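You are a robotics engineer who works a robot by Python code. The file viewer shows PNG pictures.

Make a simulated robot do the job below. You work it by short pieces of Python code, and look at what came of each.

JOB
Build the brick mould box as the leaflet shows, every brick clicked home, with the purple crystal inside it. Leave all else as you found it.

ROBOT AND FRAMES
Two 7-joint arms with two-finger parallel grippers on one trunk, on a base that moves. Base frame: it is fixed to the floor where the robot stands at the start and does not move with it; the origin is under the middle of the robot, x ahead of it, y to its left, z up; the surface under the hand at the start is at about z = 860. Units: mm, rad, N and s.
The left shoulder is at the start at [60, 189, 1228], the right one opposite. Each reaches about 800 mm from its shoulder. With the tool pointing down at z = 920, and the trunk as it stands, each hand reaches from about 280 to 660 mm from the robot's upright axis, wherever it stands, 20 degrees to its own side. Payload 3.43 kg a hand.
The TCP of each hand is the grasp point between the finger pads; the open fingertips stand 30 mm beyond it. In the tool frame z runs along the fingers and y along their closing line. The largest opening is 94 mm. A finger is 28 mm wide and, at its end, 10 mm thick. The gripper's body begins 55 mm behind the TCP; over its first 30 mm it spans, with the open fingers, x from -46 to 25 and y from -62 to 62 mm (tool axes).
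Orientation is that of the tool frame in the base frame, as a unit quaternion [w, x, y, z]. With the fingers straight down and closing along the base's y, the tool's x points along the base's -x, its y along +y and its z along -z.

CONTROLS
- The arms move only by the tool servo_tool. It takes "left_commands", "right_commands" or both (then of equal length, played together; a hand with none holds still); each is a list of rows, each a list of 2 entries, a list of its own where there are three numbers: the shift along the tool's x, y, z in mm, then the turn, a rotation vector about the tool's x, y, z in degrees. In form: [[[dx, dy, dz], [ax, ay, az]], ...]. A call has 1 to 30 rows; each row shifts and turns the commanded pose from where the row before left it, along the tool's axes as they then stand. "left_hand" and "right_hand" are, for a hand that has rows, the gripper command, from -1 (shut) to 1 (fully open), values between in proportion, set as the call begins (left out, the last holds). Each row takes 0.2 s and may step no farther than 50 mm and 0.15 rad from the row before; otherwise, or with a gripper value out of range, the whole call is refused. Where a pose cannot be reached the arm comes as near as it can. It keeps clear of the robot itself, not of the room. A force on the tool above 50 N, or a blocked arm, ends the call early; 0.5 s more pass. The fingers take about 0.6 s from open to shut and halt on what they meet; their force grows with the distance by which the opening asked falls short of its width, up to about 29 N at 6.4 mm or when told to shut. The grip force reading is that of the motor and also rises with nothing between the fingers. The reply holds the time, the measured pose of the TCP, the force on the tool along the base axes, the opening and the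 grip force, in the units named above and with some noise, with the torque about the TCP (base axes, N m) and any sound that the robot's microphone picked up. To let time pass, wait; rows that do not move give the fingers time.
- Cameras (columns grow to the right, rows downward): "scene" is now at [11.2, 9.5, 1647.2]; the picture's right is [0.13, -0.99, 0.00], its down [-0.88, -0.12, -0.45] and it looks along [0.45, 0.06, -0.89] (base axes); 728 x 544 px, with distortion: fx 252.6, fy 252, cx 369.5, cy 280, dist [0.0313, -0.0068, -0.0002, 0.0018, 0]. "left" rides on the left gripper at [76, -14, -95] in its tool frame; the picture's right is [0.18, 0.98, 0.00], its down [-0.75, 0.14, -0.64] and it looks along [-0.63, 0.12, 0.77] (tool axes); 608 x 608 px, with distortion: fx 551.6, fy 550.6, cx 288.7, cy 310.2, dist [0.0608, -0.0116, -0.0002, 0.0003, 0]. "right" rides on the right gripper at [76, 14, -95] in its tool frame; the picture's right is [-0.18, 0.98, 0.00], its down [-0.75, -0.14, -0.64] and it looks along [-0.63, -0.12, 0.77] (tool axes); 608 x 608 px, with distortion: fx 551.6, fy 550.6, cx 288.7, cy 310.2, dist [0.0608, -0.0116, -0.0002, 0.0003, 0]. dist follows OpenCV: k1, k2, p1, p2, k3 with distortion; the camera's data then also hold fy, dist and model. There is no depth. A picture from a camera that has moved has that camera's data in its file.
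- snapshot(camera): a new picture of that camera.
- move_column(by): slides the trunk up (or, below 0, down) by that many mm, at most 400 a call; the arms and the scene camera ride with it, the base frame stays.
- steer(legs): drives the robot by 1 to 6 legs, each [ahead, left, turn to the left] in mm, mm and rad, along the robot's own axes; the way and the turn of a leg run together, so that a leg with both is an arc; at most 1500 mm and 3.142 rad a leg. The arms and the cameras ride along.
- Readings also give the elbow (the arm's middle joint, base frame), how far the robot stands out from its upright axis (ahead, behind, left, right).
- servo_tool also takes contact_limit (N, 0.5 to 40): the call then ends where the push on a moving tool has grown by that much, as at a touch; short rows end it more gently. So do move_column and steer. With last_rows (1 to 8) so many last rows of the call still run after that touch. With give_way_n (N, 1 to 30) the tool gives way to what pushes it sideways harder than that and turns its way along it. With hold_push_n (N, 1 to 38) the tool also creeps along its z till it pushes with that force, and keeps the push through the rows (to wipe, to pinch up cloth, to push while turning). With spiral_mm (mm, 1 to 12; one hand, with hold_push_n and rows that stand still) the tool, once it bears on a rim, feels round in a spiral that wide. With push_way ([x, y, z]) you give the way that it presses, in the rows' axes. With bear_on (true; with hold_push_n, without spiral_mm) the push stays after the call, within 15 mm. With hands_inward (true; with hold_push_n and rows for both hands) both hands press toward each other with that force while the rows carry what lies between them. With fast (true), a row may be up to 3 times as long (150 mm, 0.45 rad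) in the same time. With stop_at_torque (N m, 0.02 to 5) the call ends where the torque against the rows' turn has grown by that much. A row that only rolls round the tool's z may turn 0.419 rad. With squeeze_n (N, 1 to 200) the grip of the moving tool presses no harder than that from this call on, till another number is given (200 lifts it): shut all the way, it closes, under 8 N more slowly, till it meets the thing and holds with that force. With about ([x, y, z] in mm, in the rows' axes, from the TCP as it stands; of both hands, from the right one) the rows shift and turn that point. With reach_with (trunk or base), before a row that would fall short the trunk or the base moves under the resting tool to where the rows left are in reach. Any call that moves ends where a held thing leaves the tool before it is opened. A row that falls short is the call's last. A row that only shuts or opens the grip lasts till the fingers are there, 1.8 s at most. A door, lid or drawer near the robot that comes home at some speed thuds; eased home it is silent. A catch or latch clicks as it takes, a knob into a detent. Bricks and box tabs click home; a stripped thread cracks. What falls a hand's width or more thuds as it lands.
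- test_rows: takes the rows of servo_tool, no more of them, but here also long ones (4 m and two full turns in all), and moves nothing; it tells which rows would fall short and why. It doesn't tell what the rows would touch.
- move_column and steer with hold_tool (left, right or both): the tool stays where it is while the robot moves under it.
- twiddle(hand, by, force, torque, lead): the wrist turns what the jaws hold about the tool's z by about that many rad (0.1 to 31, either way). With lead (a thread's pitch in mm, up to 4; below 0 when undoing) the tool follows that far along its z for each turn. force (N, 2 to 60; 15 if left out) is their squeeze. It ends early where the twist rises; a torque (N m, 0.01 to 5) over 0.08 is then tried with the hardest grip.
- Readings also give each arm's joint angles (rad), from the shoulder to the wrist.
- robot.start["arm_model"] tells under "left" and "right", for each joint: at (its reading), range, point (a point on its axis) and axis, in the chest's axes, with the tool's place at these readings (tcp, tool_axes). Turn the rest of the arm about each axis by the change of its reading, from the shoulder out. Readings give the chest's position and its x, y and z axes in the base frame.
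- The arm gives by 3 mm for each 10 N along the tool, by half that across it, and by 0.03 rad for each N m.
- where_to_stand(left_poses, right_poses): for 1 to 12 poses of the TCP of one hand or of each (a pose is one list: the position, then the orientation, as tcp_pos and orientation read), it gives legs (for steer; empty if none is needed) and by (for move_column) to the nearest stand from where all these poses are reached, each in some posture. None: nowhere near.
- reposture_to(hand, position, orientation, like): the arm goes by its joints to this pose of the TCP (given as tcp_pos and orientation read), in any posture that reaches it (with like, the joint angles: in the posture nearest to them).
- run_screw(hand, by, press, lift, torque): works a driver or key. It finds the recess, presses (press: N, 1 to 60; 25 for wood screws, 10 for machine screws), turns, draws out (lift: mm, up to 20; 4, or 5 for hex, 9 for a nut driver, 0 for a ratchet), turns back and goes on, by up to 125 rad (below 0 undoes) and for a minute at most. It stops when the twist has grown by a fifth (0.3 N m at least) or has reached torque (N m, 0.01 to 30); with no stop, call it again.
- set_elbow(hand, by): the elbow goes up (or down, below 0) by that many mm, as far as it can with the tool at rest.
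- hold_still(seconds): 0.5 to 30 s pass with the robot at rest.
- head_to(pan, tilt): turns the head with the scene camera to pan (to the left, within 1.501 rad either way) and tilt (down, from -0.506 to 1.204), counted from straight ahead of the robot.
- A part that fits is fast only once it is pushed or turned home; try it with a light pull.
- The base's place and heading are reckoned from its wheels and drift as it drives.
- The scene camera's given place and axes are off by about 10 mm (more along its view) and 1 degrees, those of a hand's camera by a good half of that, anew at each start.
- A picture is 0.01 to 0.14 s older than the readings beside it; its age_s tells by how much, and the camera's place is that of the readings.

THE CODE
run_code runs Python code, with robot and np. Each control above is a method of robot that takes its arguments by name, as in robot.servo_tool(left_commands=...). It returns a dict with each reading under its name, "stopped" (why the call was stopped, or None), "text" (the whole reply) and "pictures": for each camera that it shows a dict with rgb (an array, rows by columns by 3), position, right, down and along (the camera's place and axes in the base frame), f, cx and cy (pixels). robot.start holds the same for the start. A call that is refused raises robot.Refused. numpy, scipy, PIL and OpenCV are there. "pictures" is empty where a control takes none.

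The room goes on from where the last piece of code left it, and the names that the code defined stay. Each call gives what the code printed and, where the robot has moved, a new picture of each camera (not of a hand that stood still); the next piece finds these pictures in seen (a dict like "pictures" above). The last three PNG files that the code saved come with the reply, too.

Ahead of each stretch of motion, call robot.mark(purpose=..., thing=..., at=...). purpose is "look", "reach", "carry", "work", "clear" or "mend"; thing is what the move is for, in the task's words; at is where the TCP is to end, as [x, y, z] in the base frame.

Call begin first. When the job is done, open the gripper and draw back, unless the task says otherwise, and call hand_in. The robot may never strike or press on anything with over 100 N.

Request:
begin()

```text
The code runs in /workdir/runs/start0.
clock: 0.0
left_tcp_pos: [409.2, 184.4, 1103.0]
left_orientation: [0.0, 0.0, 1.0, 0.0]
left_wrist_force: [-0.3, 0.4, 0.3]
left_ft_torque: [0.02, 0.02, -0.02]
left_width: 93.8
left_grip_force: 0.0
left_joint angles: [-0.014, 0.25, 0.307, 1.911, 0.0, 0.672, 0.014]
left_elbow: [212.9, 185.2, 1495.7]
right_tcp_pos: [322.7, -136.3, 1111.2]
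right_orientation: [-0.001, 0.0, 1.0, 0.001]
right_wrist_force: [0.2, -0.3, 0.4]
right_ft_torque: [0.01, 0.02, 0.0]
right_width: 93.9
right_grip_force: 0.1
right_joint angles: [-0.199, 0.072, 0.241, 2.267, 0.0, 0.564, 0.199]
right_elbow: [152.8, -164.2, 1528.1]
trunk travel left (down, up): [-800.0, 190.0]
robot x, y, heading: [2.3, -3.6, -0.002]
stands out: [456.0, 230.0, 255.0, 266.0]
chest position: [1.3, -0.3, 1228.2]
chest axes: [[1.0, 0.0, -0.0011], [0.0, 1.0, -0.0001], [0.0011, 0.0001, 1.0]]
head pan, tilt: [0.133, 1.1]
at 0 s; pictures: scene, right, left
```

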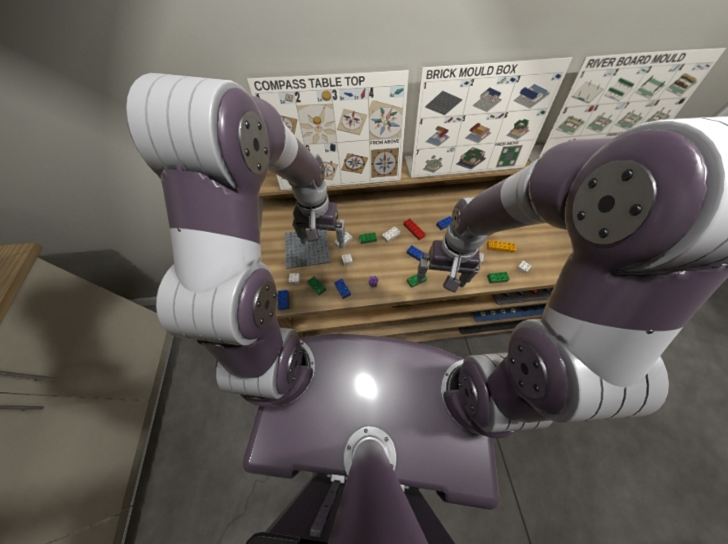

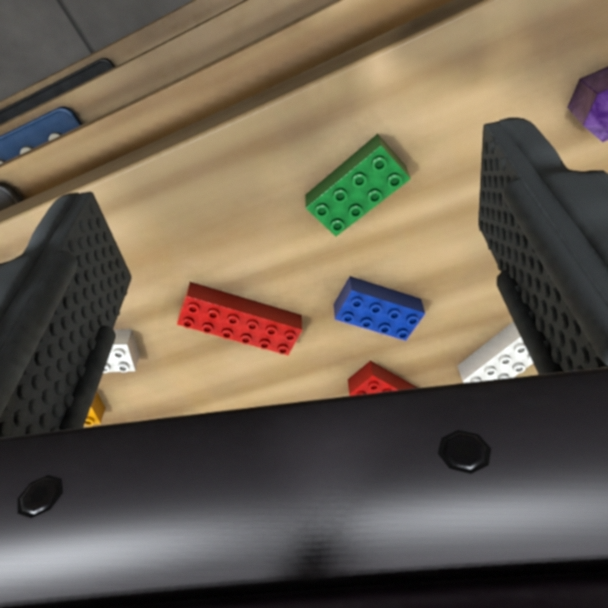

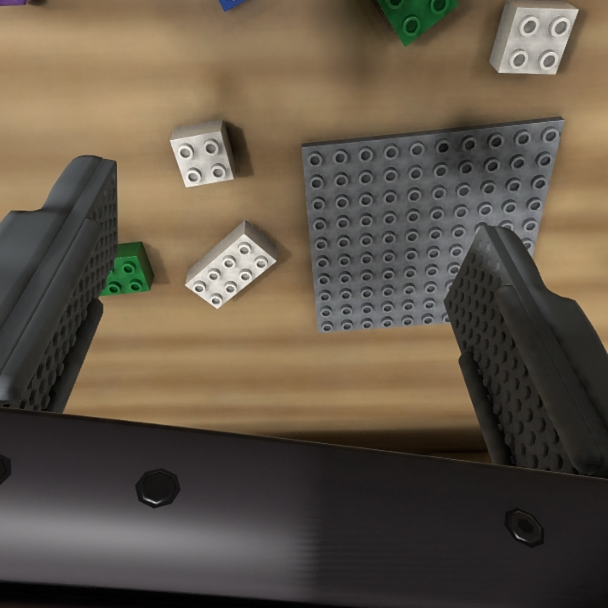

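```python
import numpy as np, cv2, os, json
from PIL import Image
print(os.getcwd())
st=robot.start
for k,v in st.items():
    if k=='pictures':
        for c,p in v.items():
            print(c,{kk:(vv if kk!='rgb' else vv.shape) for kk,vv in p.items()})
    elif k!='text': print(k,v)
im=st['pictures']['scene']['rgb']
Image.fromarray(im[50:190,400:590]).resize((1330,980),Image.LANCZOS).save('leaf.png')
Image.fromarray(im[190:330,250:570]).resize((1600,700),Image.LANCZOS).save('table.png')
print([m for m in dir(robot) if not m.startswith('_')])
```

```text
/workdir/runs/start0
stopped None
clock 0.0
left_tcp_pos [409.2, 184.4, 1103.0]
left_orientation [0.0, 0.0, 1.0, 0.0]
left_wrist_force [-0.3, 0.4, 0.3]
left_ft_torque [0.02, 0.02, -0.02]
left_width 93.8
left_grip_force 0.0
left_joint angles [-0.014, 0.25, 0.307, 1.911, 0.0, 0.672, 0.014]
left_elbow [212.9, 185.2, 1495.7]
right_tcp_pos [322.7, -136.3, 1111.2]
right_orientation [-0.001, 0.0, 1.0, 0.001]
right_wrist_force [0.2, -0.3, 0.4]
right_ft_torque [0.01, 0.02, 0.0]
right_width 93.9
right_grip_force 0.1
right_joint angles [-0.199, 0.072, 0.241, 2.267, 0.0, 0.564, 0.199]
right_elbow [152.8, -164.2, 1528.1]
trunk travel left (down, up) [-800.0, 190.0]
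robot x, y, heading [2.3, -3.6, -0.002]
stands out [456.0, 230.0, 255.0, 266.0]
chest position [1.3, -0.3, 1228.2]
chest axes [[1.0, 0.0, -0.0011], [0.0, 1.0, -0.0001], [0.0011, 0.0001, 1.0]]
head pan, tilt [0.133, 1.1]
scene {'position': array([  11.2,    9.5, 1647.2]), 'right': array([ 0.1323, -0.9912,  0.    ]), 'down': array([-0.8839, -0.118 , -0.4525]), 'along': array([ 0.4485,  0.0599, -0.8918]), 'f': 252.6, 'cx': 369.5, 'cy': 280.0, 'fy': 252.0, 'dist': array([ 0.0313, -0.0068, -0.0002,  0.0018,  0.    ]), 'model': 'radial', 'age_s': 0.03, 'rgb': (544, 728, 3)}
right {'position': array([ 247.2, -120.8, 1205.4]), 'right': array([ 1.846e-01,  9.828e-01, -7.000e-04]), 'down': array([ 0.7547, -0.1412,  0.6408]), 'along': array([ 0.6296, -0.1188, -0.7677]), 'f': 551.6, 'cx': 288.7, 'cy': 310.2, 'fy': 550.6, 'dist': array([ 0.0608, -0.0116, -0.0002,  0.0003,  0.    ]), 'model': 'radial', 'age_s': 0.041, 'rgb': (608, 608, 3)}
left {'position': array([ 333.1,  170.6, 1197.2]), 'right': array([-1.833e-01,  9.831e-01, -1.000e-04]), 'down': array([0.7552, 0.1409, 0.6401]), 'along': array([ 0.6292,  0.1172, -0.7683]), 'f': 551.6, 'cx': 288.7, 'cy': 310.2, 'fy': 550.6, 'dist': array([ 0.0608, -0.0116, -0.0002,  0.0003,  0.    ]), 'model': 'radial', 'age_s': 0.02, 'rgb': (608, 608, 3)}
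arm_model {'left': {'at': [-0.01361, 0.25028, 0.30788, 1.91166, -0.00017, 0.67195, 0.01361], 'range': [[-2.25147, 2.25147], [-0.31416, 2.70526], [-0.45379, 1.65806], [0.03491, 2.56563], [-2.86234, 2.86234], [-2.00713, 0.95993], [-3.00197, 3.00197]], 'point': [[58.7, 188.7, -99.5], [58.6, 188.7, 0.5], [97.7, 188.1, 154.4], [211.1, 186.6, 270.8], [292.2, 185.5, 224.7], [406.8, 183.9, 80.9], [406.9, 183.9, 10.9]], 'axis': [[-0.0011, -0.0001, 1.0], [0.0136, 0.9999, 0.0001], [0.0136, 0.9999, 0.0001], [0.0136, 0.9999, 0.0001], [-0.6233, 0.0084, 0.782], [0.0137, 0.9999, 0.0002], [-0.001, -0.0002, 1.0]], 'slides': [False, False, False, False, False, False, False], 'tcp': [407.0, 184.0, -124.1], 'tool_axes': [[-1.0, 0.0, -0.001], [0.0, 1.0, 0.0002], [0.001, 0.0002, -1.0]]}, 'right': {'at': [-0.19879, 0.07121, 0.24068, 2.26648, -0.00017, 0.56287, 0.19897], 'range': [[-2.25147, 2.25147], [-0.31416, 2.70526], [-0.45379, 1.65806], [0.03491, 2.56563], [-2.86234, 2.86234], [-2.00713, 0.95993], [-3.00197, 3.00197]], 'point': [[58.7, -189.0, -99.6], [58.6, -189.0, 0.4], [69.5, -186.8, 158.8], [149.5, -170.6, 299.4], [223.6, -155.7, 244.8], [320.0, -136.3, 89.3], [320.1, -136.3, 19.3]], 'axis': [[0.0011, 0.0001, -1.0], [-0.1975, 0.9803, -0.0001], [-0.1975, 0.9803, -0.0001], [-0.1975, 0.9803, -0.0001], [0.5242, 0.1055, -0.845], [-0.1976, 0.9803, -0.0002], [0.0013, 0.0001, -1.0]], 'slides': [False, False, False, False, False, False, False], 'tcp': [320.2, -136.3, -115.7], 'tool_axes': [[-1.0, 0.0, -0.0013], [0.0, 1.0, 0.0001], [0.0013, 0.0001, -1.0]]}}
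['Refused', 'start']
at 0 s; pictures: leaf.png, table.png
```

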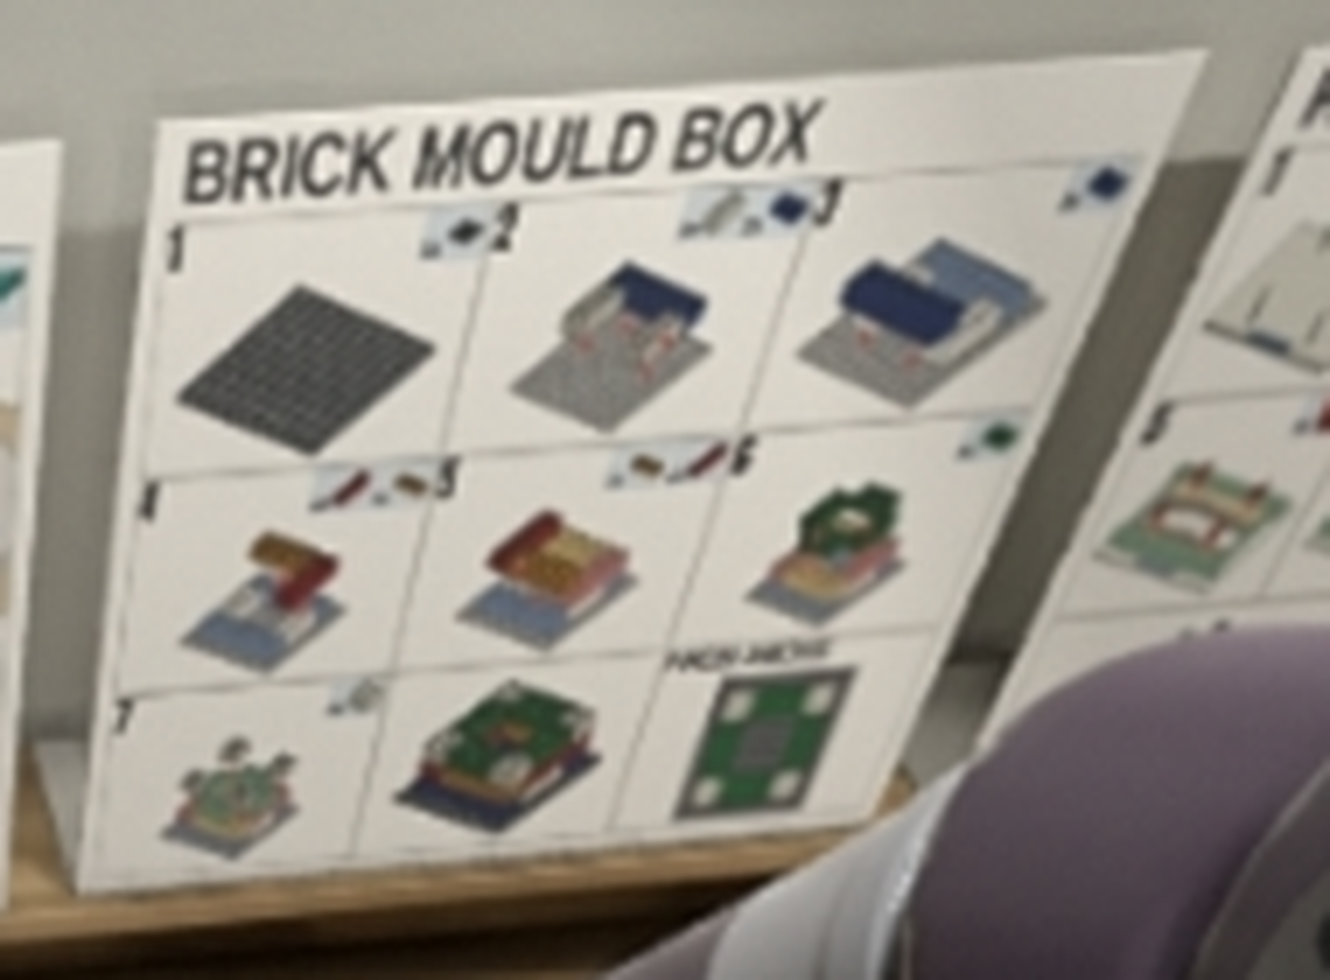

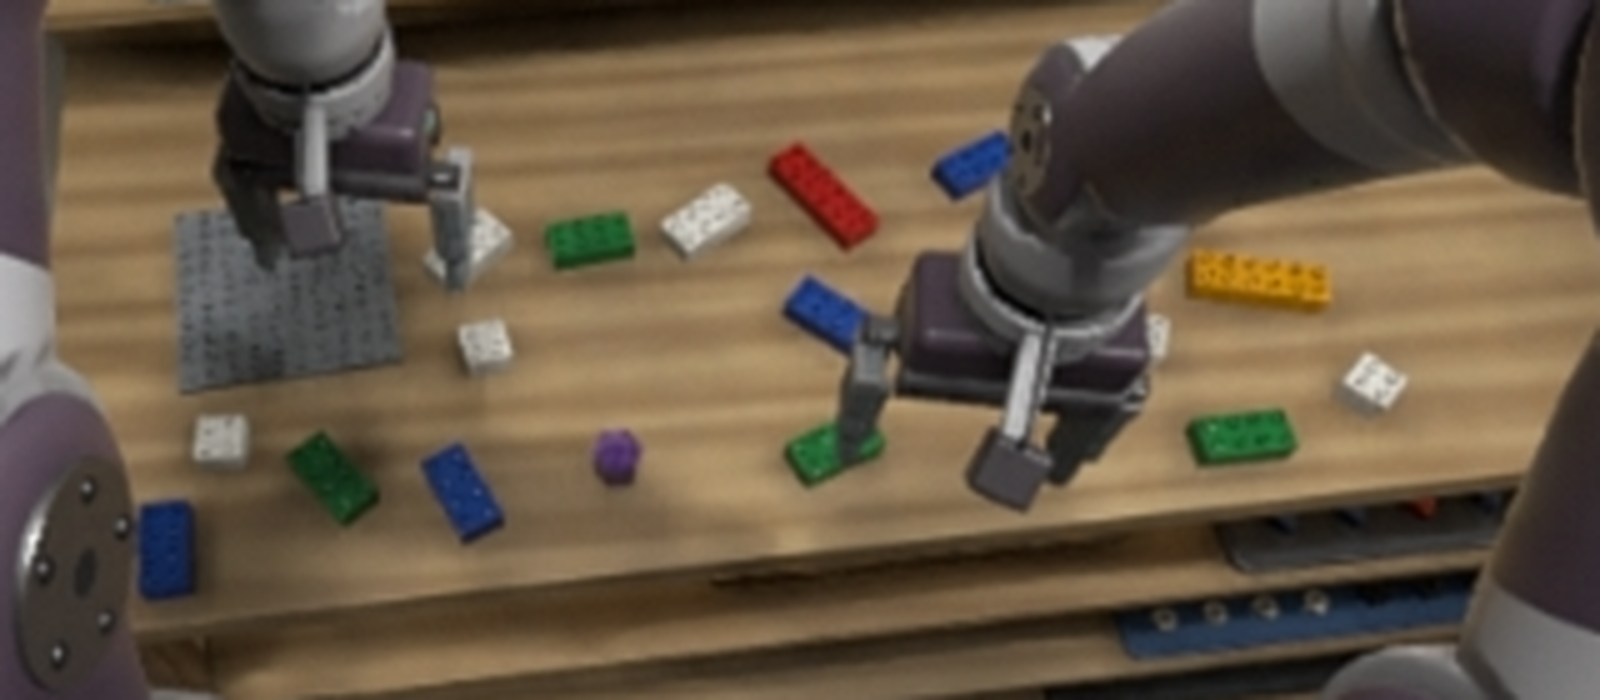

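```python
from scipy.spatial.transform import Rotation as Rot
def K_(p): return np.array([[p['f'],0,p['cx']],[0,p.get('fy',p['f']),p['cy']],[0,0,1.]])
def Rc_(p):
    M=np.stack([p['right'],p['down'],p['along']],1)
    u,s,vt=np.linalg.svd(M); return u@vt
def ray(p,uv):
    uv=np.array(uv,float).reshape(-1,1,2)
    n=cv2.undistortPoints(uv,K_(p),np.array(p['dist'],float)).reshape(-1,2)
    d=np.c_[n,np.ones(len(n))]@Rc_(p).T
    return d
def onz(p,uv,z):
    d=ray(p,uv); t=(z-p['position'][2])/d[:,2]
    return p['position']+d*t[:,None]
def proj(p,P):
    P=np.array(P,float).reshape(-1,3)
    c=(P-p['position'])@Rc_(p)
    uv,_=cv2.projectPoints(c.reshape(-1,1,3),np.zeros(3),np.zeros(3),K_(p),np.array(p['dist'],float))
    return uv.reshape(-1,2)
def avgsnap(cam,n=8):
    ps=[robot.snapshot(camera=cam)['pictures'][cam] for i in range(n)]
    p=dict(ps[-1]); p['rgb']=np.mean([q['rgb'].astype(float) for q in ps],0).round().astype(np.uint8)
    for k in ['position','right','down','along']: p[k]=np.mean([q[k] for q in ps],0)
    return p
def ortho(p,x0,x1,y0,y1,z,s=2):
    # picture: up = +x, left = +y
    xs=np.arange(x1,x0,-1/s); ys=np.arange(y1,y0,-1/s)
    X,Y=np.meshgrid(xs,ys,indexing='ij')
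    uv=proj(p,np.c_[X.ravel(),Y.ravel(),np.full(X.size,z)]).reshape(*X.shape,2).astype(np.float32)
    return cv2.remap(p['rgb'],uv[...,0],uv[...,1],cv2.INTER_CUBIC)
def grid(im,x0,x1,y0,y1,s,step=50):
    im=im.copy()
    for x in np.arange(np.ceil(x0/step)*step,x1,step):
        r=int((x1-x)*s); cv2.line(im,(0,r),(12,r),(255,255,0),1); cv2.putText(im,str(int(x)),(14,r+4),0,0.4,(255,255,0),1)
    for y in np.arange(np.ceil(y0/step)*step,y1,step):
        c=int((y1-y)*s); cv2.line(im,(c,0),(c,12),(255,255,0),1); cv2.putText(im,str(int(y)),(c-12,24),0,0.4,(255,255,0),1)
    return im
S0=avgsnap('scene',12); L0=avgsnap('left',6); R0=avgsnap('right',6)
r=robot.snapshot(camera='scene'); print(r.keys(), r['text'])
Image.fromarray(S0['rgb'][50:190,400:590]).resize((1330,980),Image.LANCZOS).save('leaf.png')
Image.fromarray(grid(ortho(S0,250,750,-520,420,870,1.6),250,750,-520,420,1.6)).save('table.png')
print(onz(L0,[[315,159],[551,135],[327,326]],866))
print(onz(L0,[[303,146],[563,120],[319,333]],864))
print(onz(R0,[[379,163],[321,210],[395,181],[338,225]],880))
```

```text
dict_keys(['stopped', 'text', 'taken', 'pictures']) taken
[[478.52277893 214.61431581 866.        ]
 [438.3694381  352.61124886 866.        ]
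 [614.95237418 254.29048038 866.        ]]
[[472.38776482 205.64049989 864.        ]
 [429.27724346 356.15002226 864.        ]
 [625.27071707 250.12410195 864.        ]]
[[ 406.4564874   -93.5276401   880.        ]
 [ 432.48011215 -133.96126309  880.        ]
 [ 420.62749222  -84.4596292   880.        ]
 [ 446.01330037 -124.30928236  880.        ]]
at 0 s; pictures: leaf.png, table.png
```

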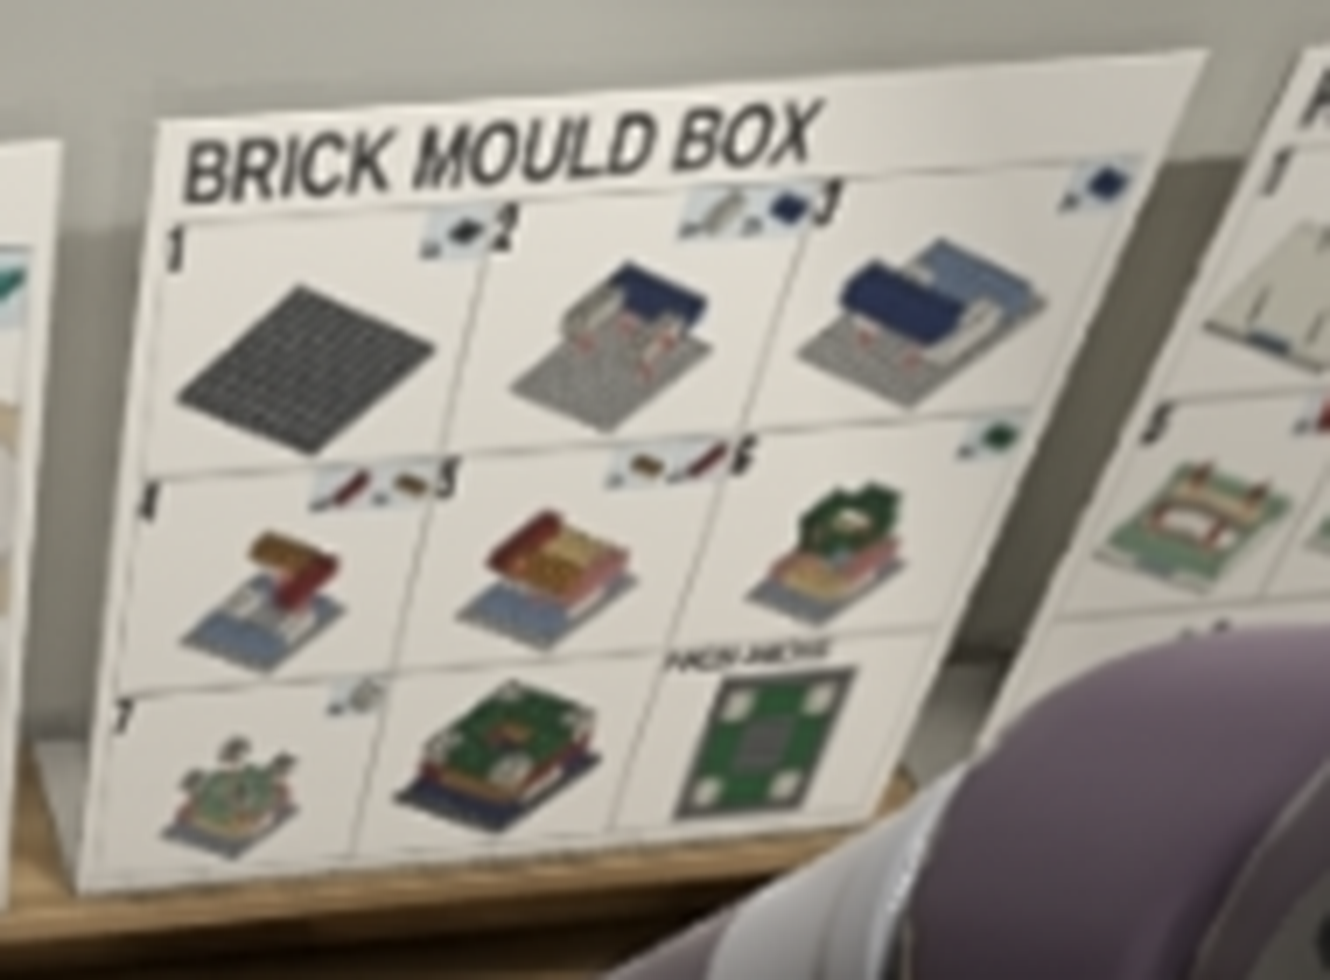

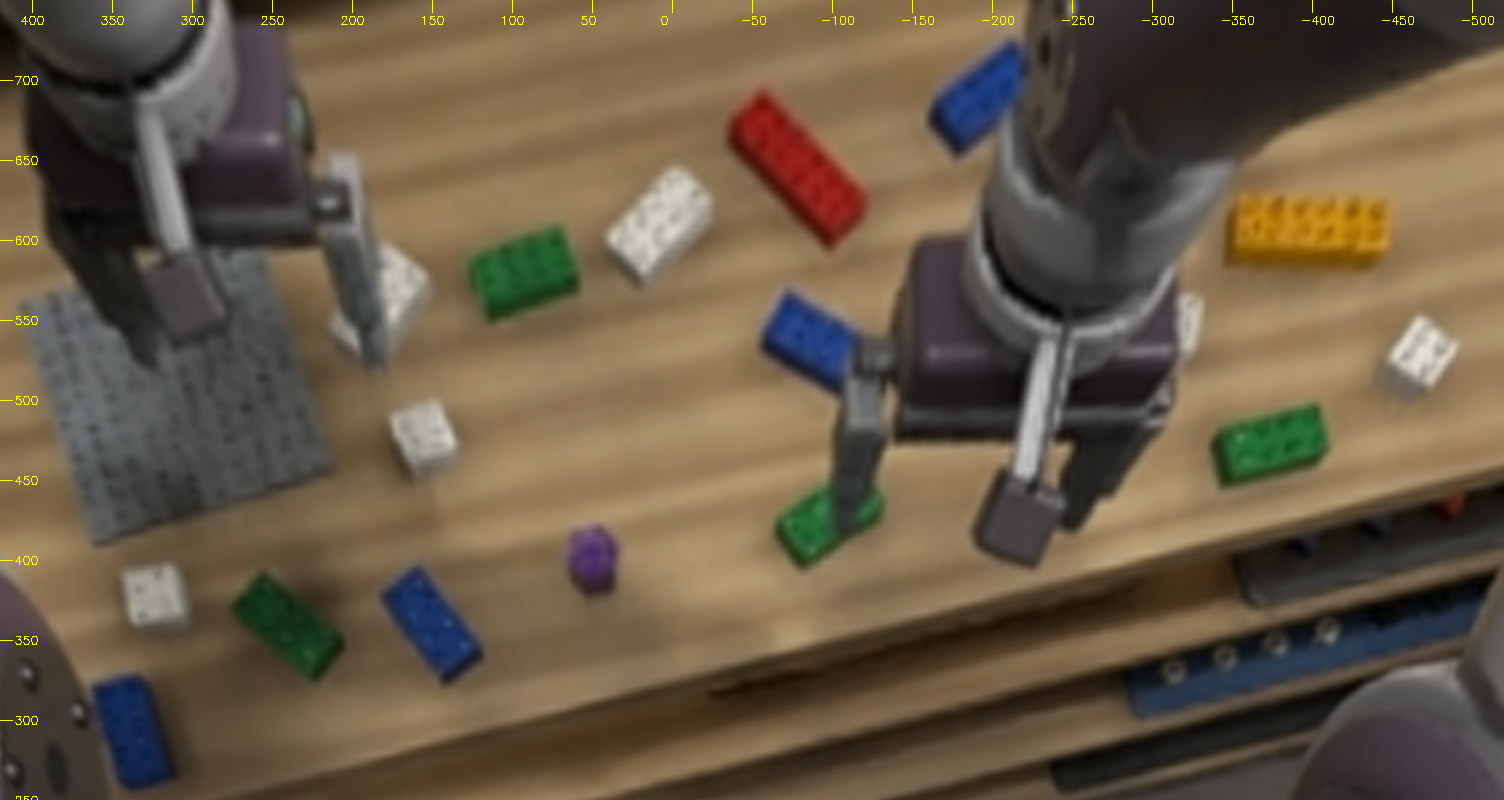

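```python
cs=np.array([[400+160/7,50+120/7],[400+1211/7,50+48/7],[400+80/7,50+892/7],[400+872/7,50+822/7]])-0.43
d=ray(S0,cs); C=S0['position']
th=np.radians(14.6); U=np.array([np.cos(th),np.sin(th),0]); V=np.array([-np.sin(th),np.cos(th),0])
from scipy.optimize import least_squares
for zb in [860,900,950,1000,1050]:
    b=onz(S0,cs[2:],zb)
    # top corners: same lateral place as bottom ones
    e=(b[0]-b[1]); w=np.linalg.norm(e); e/=w
    tl=C+d[0]*((b[0]-C)@e)/(d[0]@e); tr=C+d[1]*((b[1]-C)@e)/(d[1]@e)
    print(zb,b.round(),w.round(),np.degrees(np.arctan2(-e[0],e[1])).round(1),tl.round(),tr.round(), 'u',(b@U).round(),(tr@U).round(),'v',(b@V).round())
Image.fromarray(S0['rgb'][40:360,200:728]).resize((1584,960),Image.LANCZOS).save('a.png')
```

```text
860 [[ 933.  -50.  860.]
 [1054. -540.  860.]] 505.0 13.9 [1023.  -28. 1215.] [1146. -517. 1211.] u [890. 884.] 979.0 v [-284. -788.]
900 [[ 886.  -47.  900.]
 [1001. -512.  900.]] 479.0 13.9 [ 972.  -26. 1237.] [1089. -491. 1233.] u [846. 840.] 930.0 v [-269. -748.]
950 [[ 828.  -43.  950.]
 [ 935. -477.  950.]] 447.0 13.9 [ 908.  -24. 1264.] [1017. -457. 1261.] u [790. 784.] 869.0 v [-251. -698.]
1000 [[ 769.  -40. 1000.]
 [ 869. -442. 1000.]] 415.0 13.9 [ 843.  -21. 1292.] [ 945. -424. 1289.] u [734. 729.] 807.0 v [-232. -647.]
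1050 [[ 710.  -36. 1050.]
 [ 802. -407. 1050.]] 383.0 13.9 [ 779.  -19. 1319.] [ 872. -390. 1316.] u [678. 674.] 746.0 v [-214. -597.]
at 0 s; pictures: a.png
```

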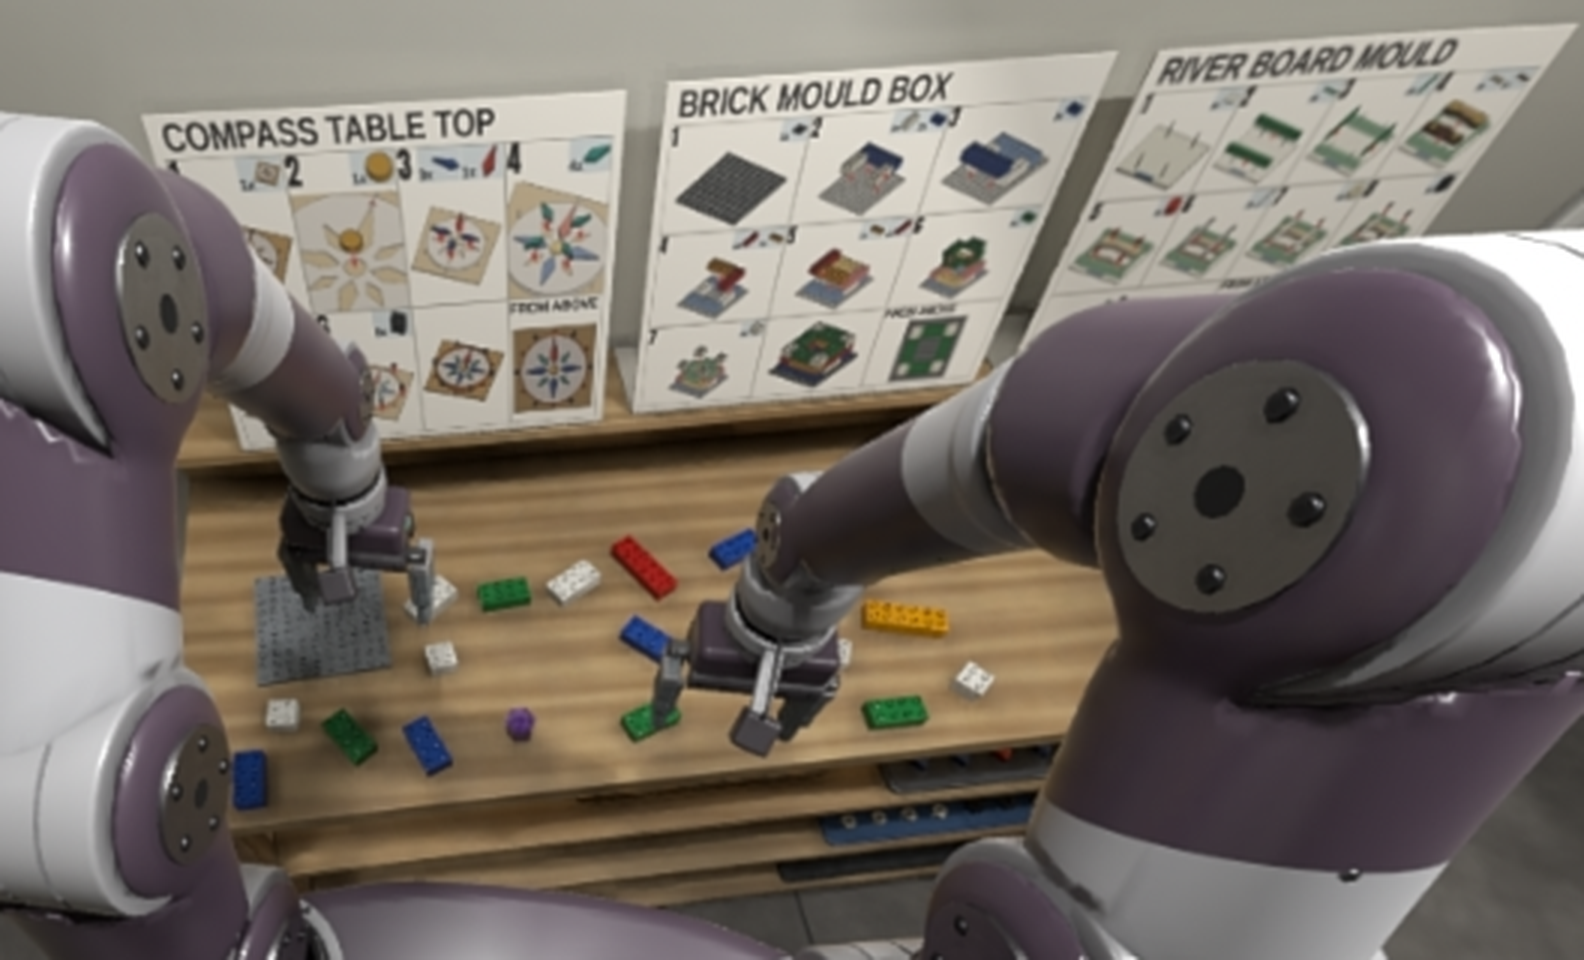

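```python
from scipy.spatial.transform import Slerp
def q2R(q): return Rot.from_quat([q[1],q[2],q[3],q[0]])
def R2q(R): x=R.as_quat(); return [float(x[3]),float(x[0]),float(x[1]),float(x[2])]
RD=Rot.from_matrix(np.diag([-1,1,-1.]))
def Rdown(yaw,pitch=0):  # degrees; pitch tips the fingers forward
    return Rot.from_euler('z',yaw,degrees=True)*Rot.from_euler('y',-pitch,degrees=True)*RD
last=dict(robot.start)
def upd(r):
    for k,v in r.items():
        if k not in('pictures',): last[k]=v
    return r
def pose(h): return np.array(last[h+'_tcp_pos'],float), q2R(last[h+'_orientation'])
def yaw_of(R):
    x=-R.as_matrix()[:,0]; return np.degrees(np.arctan2(x[1],x[0]))
def rows_from(p0,R0,poses):
    rows=[]; p,R=p0,R0
    for q,Q in poses:
        rows.append([[float(a) for a in R.inv().apply(q-p)],[float(a) for a in np.degrees((R.inv()*Q).as_rotvec())]]); p,R=q,Q
    return rows
def curve(pts,r=40):
    # polyline with rounded corners
    pts=[np.array(p,float) for p in pts]; out=[pts[0]]
    for a,b,c in zip(pts,pts[1:],pts[2:]):
        la,lc=np.linalg.norm(a-b),np.linalg.norm(c-b)
        if la<1e-6 or lc<1e-6: out.append(b); continue
        s=b+(a-b)/la*min(r,la*0.5); e=b+(c-b)/lc*min(r,lc*0.5)
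        for t in np.linspace(0,1,12): out.append((1-t)**2*s+2*t*(1-t)*b+t*t*e)
    out.append(pts[-1]); return np.array(out)
def plan(p0,R0,pts,R1,n=None,vmax=44,r=40,rw=(0,1),via=None):
    c=curve([p0]+list(pts),r); s=np.r_[0,np.cumsum(np.linalg.norm(np.diff(c,axis=0),axis=1))]; L=s[-1]
    rv=(R1*R0.inv()).as_rotvec()
    if via=='long': a=np.linalg.norm(rv); rv=rv/a*(a-2*np.pi)
    def make(n):
        w=np.array([min(1,(i+1)/2.5,(n-i)/3.0) for i in range(n)]); t=np.cumsum(w)/w.sum()
        tr=np.clip((t-rw[0])/(rw[1]-rw[0]),0,1)
        return [(np.array([np.interp(a*L,s,c[:,k]) for k in range(3)]),Rot.from_rotvec(rv*b)*R0) for a,b in zip(t,tr)]
    def ok(rows): return all(np.linalg.norm(a)<=vmax and np.linalg.norm(b)<=8.4 for a,b in rows)
    m=n or 2
    while True:
        rows=rows_from(p0,R0,make(m))
        if ok(rows): return rows
        m+=1
def show(r,h=None):
    print('stopped:',r.get('stopped'),'| t',r.get('clock'))
    for hh in ([h] if h else ['left','right']):
        p,R=pose(hh); z=R.as_matrix()[:,2]
        print(hh,p,'yaw %.2f'%yaw_of(R),'z',z.round(3),'F',last[hh+'_wrist_force'],'T',last[hh+'_ft_torque'],'w',last[hh+'_width'],'g',last[hh+'_grip_force'],'q',last[hh+'_joint angles'])
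    known=set(robot.start.keys())
    ex={k:v for k,v in r.items() if k not in known}
    if ex: print(ex)
p0,R0=pose('right')
rows=plan(p0,R0,[[590,-270,1200]],Rdown(8,48))
print(len(rows)); print(robot.test_rows(right_commands=rows)['text'])
# predicted view
def campose(h,p,R):
    off=np.array([76,14 if h=='right' else -14,-95.]); s=-1 if h=='right' else 1
    c=dict(R0c if h=='right' else L0)
    M=R.as_matrix(); c['position']=p+M@off
    c['right']=M@np.array([0.1833*s,0.983,0]); c['down']=M@np.array([-0.755,0.141*s,-0.640]); c['along']=M@np.array([-0.629,0.117*s,0.768]); return c
R0c=avgsnap('right',6)
c=campose('right',np.array([590,-270,1200.]),Rdown(8,48))
print(proj(c,[[828,-43,950],[935,-477,950],[908,-24,1264],[1017,-457,1261]]).round())
print(proj(c,[[769,-40,1000],[869,-442,1000],[843,-21,1292],[945,-424,1289]]).round())
```

```text
9
every row is in reach
[[574. -97.]
 [ -3.  67.]
 [603. 366.]
 [100. 418.]]
[[651. -94.]
 [  9.  85.]
 [673. 413.]
 [116. 458.]]
at 0 s; pictures: scene
```

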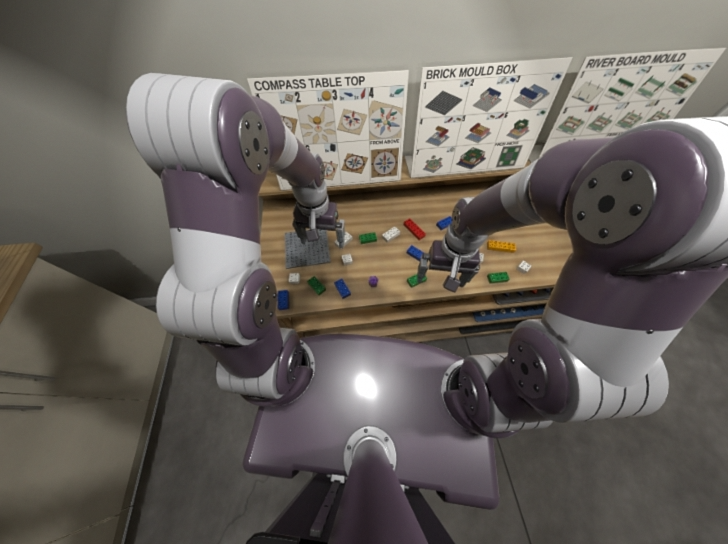

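```python
mask=np.zeros((608,608),np.uint8)
cv2.fillPoly(mask,[np.array([[0,262],[30,250],[60,196],[92,192],[131,275],[85,430],[0,440]]),np.array([[484,124],[525,118],[560,160],[608,170],[608,372],[535,375],[478,225]]),np.array([[0,438],[608,368],[608,608],[0,608]])],1)
def leafpts(zb):
    b=onz(S0,cs[2:],zb); e=(b[0]-b[1]); e/=np.linalg.norm(e)
    tl=C+d[0]*((b[0]-C)@e)/(d[0]@e); n=np.cross(e,tl-b[0]); n/=np.linalg.norm(n)
    px=np.array([[520,380],[700,350],[610,420],[610,270],[800,350],[1040,300],[920,400],[940,245],[190,640],[340,600],[270,540],[260,665],[460,610],[630,570],[550,520],[750,590],[900,550],[860,490],[820,615],[170,830],[295,800],[235,745],[230,855],[400,795],[600,760],[510,685],[495,830],[680,815],[855,670],[725,680],[795,805]])/7+[400,50]
    dd=ray(S0,px); return C+dd*(((b[0]-C)@n)/(dd@n))[:,None]
LP=[leafpts(z) for z in (950,1000)]
res=[]
for x in [500,540,580,620]:
  for y in range(-360,-160,20):
    for z in [1100,1140,1180,1220]:
      for yaw in [-10,0,10,20]:
        for pit in [40,45,50,55,60]:
            c=campose('right',np.array([x,y,z],float),Rdown(yaw,pit))
            uv=np.vstack([proj(c,P) for P in LP]).round().astype(int)
            ins=(uv>=3).all(1)&(uv<605).all(1)
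            vis=ins.copy(); vis[ins]=mask[uv[ins,1],uv[ins,0]]==0
            res.append((vis.mean(),np.linalg.norm(c['position']-LP[0].mean(0)),x,y,z,yaw,pit))
res=np.array(res)
for x in [500,540,580,620]:
    a=res[res[:,2]==x]; a=a[np.lexsort((a[:,1],-a[:,0]))]; print(a[:3].round(2))
```

```text
[[ 9.8000e-01  5.4798e+02  5.0000e+02 -2.0000e+02  1.1400e+03  0.0000e+00
   5.5000e+01]
 [ 9.8000e-01  5.5613e+02  5.0000e+02 -2.0000e+02  1.1800e+03  0.0000e+00
   5.0000e+01]
 [ 9.8000e-01  5.6225e+02  5.0000e+02 -2.8000e+02  1.2200e+03  1.0000e+01
   4.5000e+01]]
[[ 9.4000e-01  5.0877e+02  5.4000e+02 -2.0000e+02  1.1400e+03  0.0000e+00
   5.5000e+01]
 [ 9.4000e-01  5.1241e+02  5.4000e+02 -3.0000e+02  1.1800e+03  1.0000e+01
   5.0000e+01]
 [ 9.4000e-01  5.1463e+02  5.4000e+02 -2.2000e+02  1.1800e+03  0.0000e+00
   5.0000e+01]]
[[ 9.4000e-01  4.8955e+02  5.8000e+02 -2.4000e+02  1.2200e+03  0.0000e+00
   4.0000e+01]
 [ 9.2000e-01  4.9713e+02  5.8000e+02 -3.6000e+02  1.2200e+03  2.0000e+01
   4.5000e+01]
 [ 9.0000e-01  4.8748e+02  5.8000e+02 -2.4000e+02  1.2200e+03  0.0000e+00
   4.5000e+01]]
[[ 9.0000e-01  4.6366e+02  6.2000e+02 -1.8000e+02  1.2200e+03 -1.0000e+01
   4.0000e+01]
 [ 8.7000e-01  4.4675e+02  6.2000e+02 -1.8000e+02  1.1800e+03 -1.0000e+01
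   5.0000e+01]
 [ 8.7000e-01  4.5101e+02  6.2000e+02 -2.6000e+02  1.2200e+03  0.0000e+00
   4.0000e+01]]
at 0 s; pictures: none, as the robot has not moved
```

```python
np.set_printoptions(suppress=True,precision=2,linewidth=160)
p0,R0=pose('right'); tgt=[570,-235,1200]
rows=plan(p0,R0,[tgt],Rdown(0,45))
robot.mark(purpose='look',thing='the leaflet of the brick mould box',at=tgt)
r=upd(robot.servo_tool(right_commands=rows)); show(r); print(r['text'])
R1=avgsnap('right',10); S1=avgsnap('scene',8)
Image.fromarray(R1['rgb'][:450][::-1,::-1]).resize((1520,1125),Image.LANCZOS).save('a.png')
Image.fromarray(grid(ortho(S1,250,800,-700,420,870,1.4),250,800,-700,420,1.4)).save('table.png')
```

```text
stopped: None | t 2.9
left [ 409.1  184.2 1103.1] yaw -0.00 z [ 0.  0. -1.] F [-0.1, 0.9, 0.4] T [0.01, -0.03, -0.01] w 93.8 g 0.1 q [-0.014, 0.25, 0.307, 1.913, 0.0, 0.672, 0.014]
right [ 569.7 -235.7 1200.5] yaw 0.30 z [ 0.71  0.   -0.71] F [-0.3, 0.0, 1.0] T [0.01, -0.02, -0.02] w 93.9 g 0.1 q [0.124, 0.073, 0.567, 1.623, 0.759, 0.127, -0.848]
{"right joints allow a turn about the tool's z of": [4.712, -2.618]}
clock: 2.9
left_tcp_pos: [409.1, 184.2, 1103.1]
left_orientation: [0.0, 0.0, 1.0, 0.0]
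left_wrist_force: [-0.1, 0.9, 0.4]
left_ft_torque: [0.01, -0.03, -0.01]
left_width: 93.8
left_grip_force: 0.1
left_joint angles: [-0.014, 0.25, 0.307, 1.913, 0.0, 0.672, 0.014]
left_elbow: [212.8, 188.5, 1497.1]
right_tcp_pos: [569.7, -235.7, 1200.5]
right_orientation: [0.383, -0.002, 0.924, 0.0]
right_wrist_force: [-0.3, 0.0, 1.0]
right_ft_torque: [0.01, -0.02, -0.02]
right_width: 93.9
right_grip_force: 0.1
right_joint angles: [0.124, 0.073, 0.567, 1.623, 0.759, 0.127, -0.848]
right_elbow: [194.1, -208.7, 1491.4]
right joints allow a turn about the tool's z of: [4.712, -2.618]
trunk travel left (down, up): [-800.0, 190.0]
robot x, y, heading: [2.3, -3.6, -0.002]
stands out: [600.0, 230.0, 255.0, 296.0]
chest position: [1.8, -0.6, 1228.2]
chest axes: [[1.0, 0.0, -0.0015], [0.0, 1.0, 0.0001], [0.0015, -0.0001, 1.0]]
head pan, tilt: [0.133, 1.1]
at 3 s; pictures: scene, right, a.png, table.png
```

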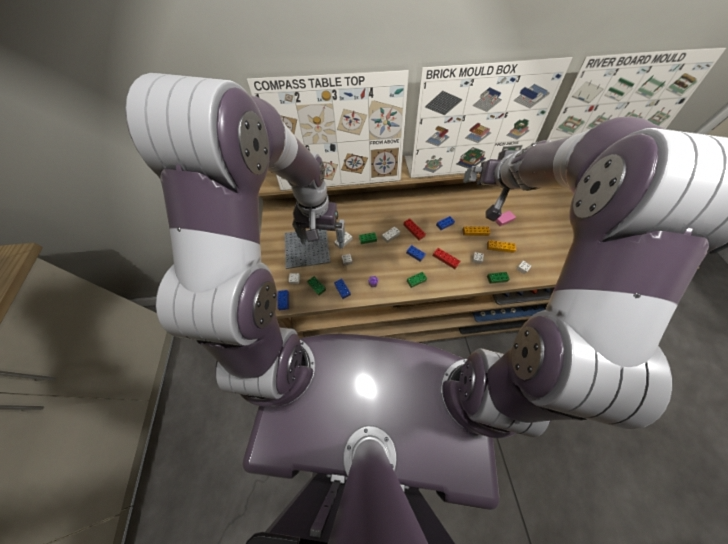

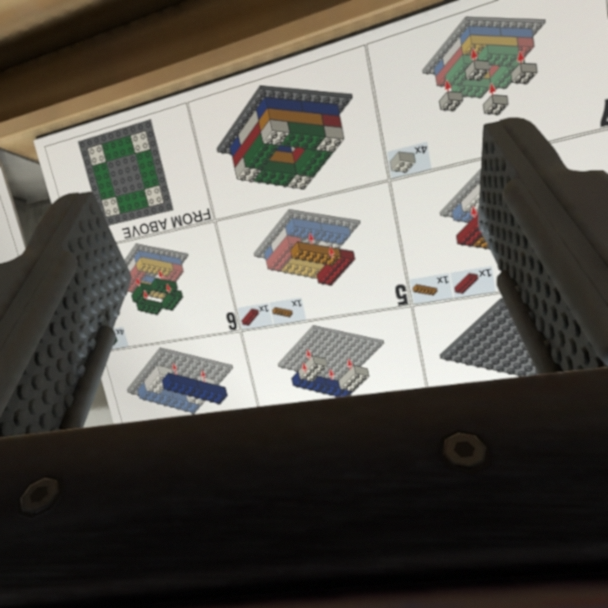

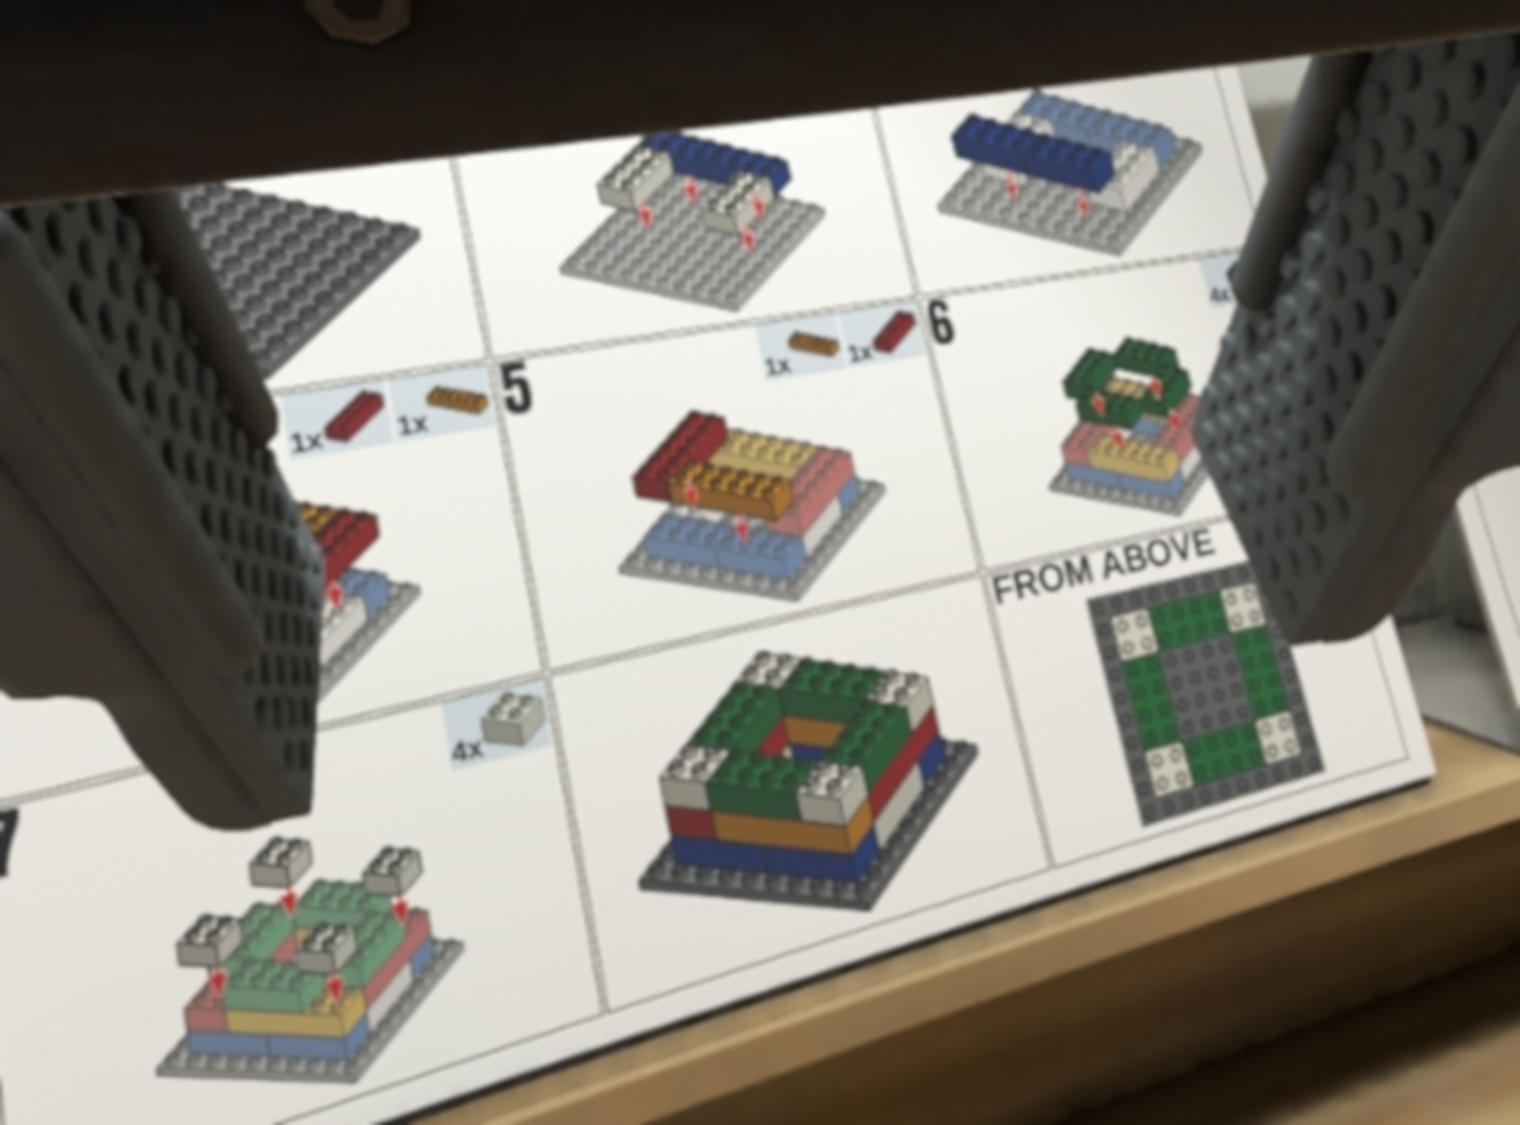

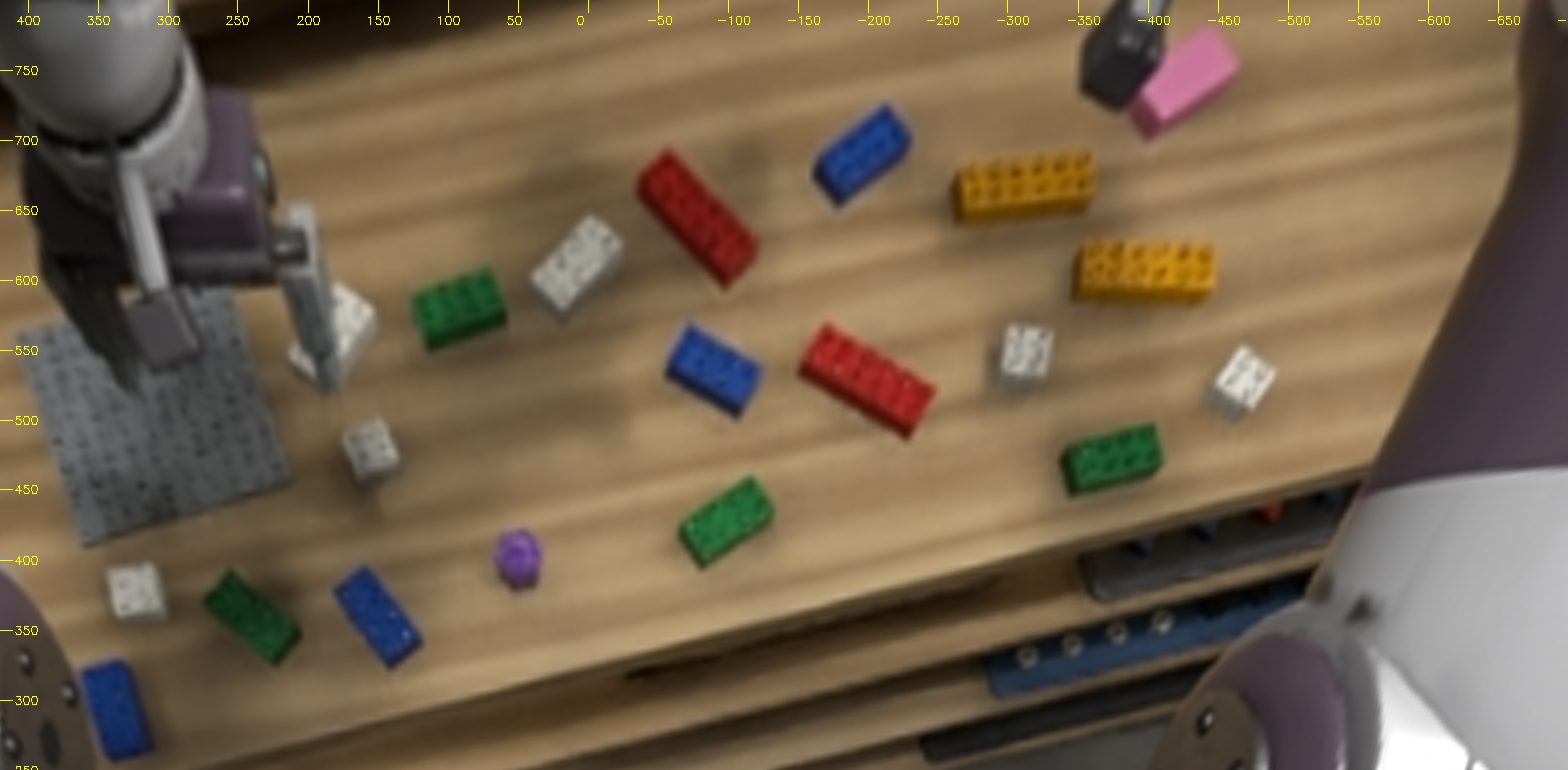

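```python
im=R1['rgb'][::-1,::-1]
a=cv2.resize(im[170:450,200:590],None,fx=4,fy=4,interpolation=cv2.INTER_LANCZOS4)
a=cv2.resize(im[195:530,215:560],None,fx=4,fy=4,interpolation=cv2.INTER_LANCZOS4)
Image.fromarray(a).save('a.png')
b=cv2.resize(L0['rgb'][100:350,160:580],None,fx=3.6,fy=3.6,interpolation=cv2.INTER_CUBIC)
Image.fromarray(b).save('b.png')
b=cv2.resize(R0c['rgb'][110:400,160:560],None,fx=3.6,fy=3.6,interpolation=cv2.INTER_CUBIC)
Image.fromarray(b).save('c.png')
```

```text
at 3 s; pictures: a.png, b.png, c.png
```

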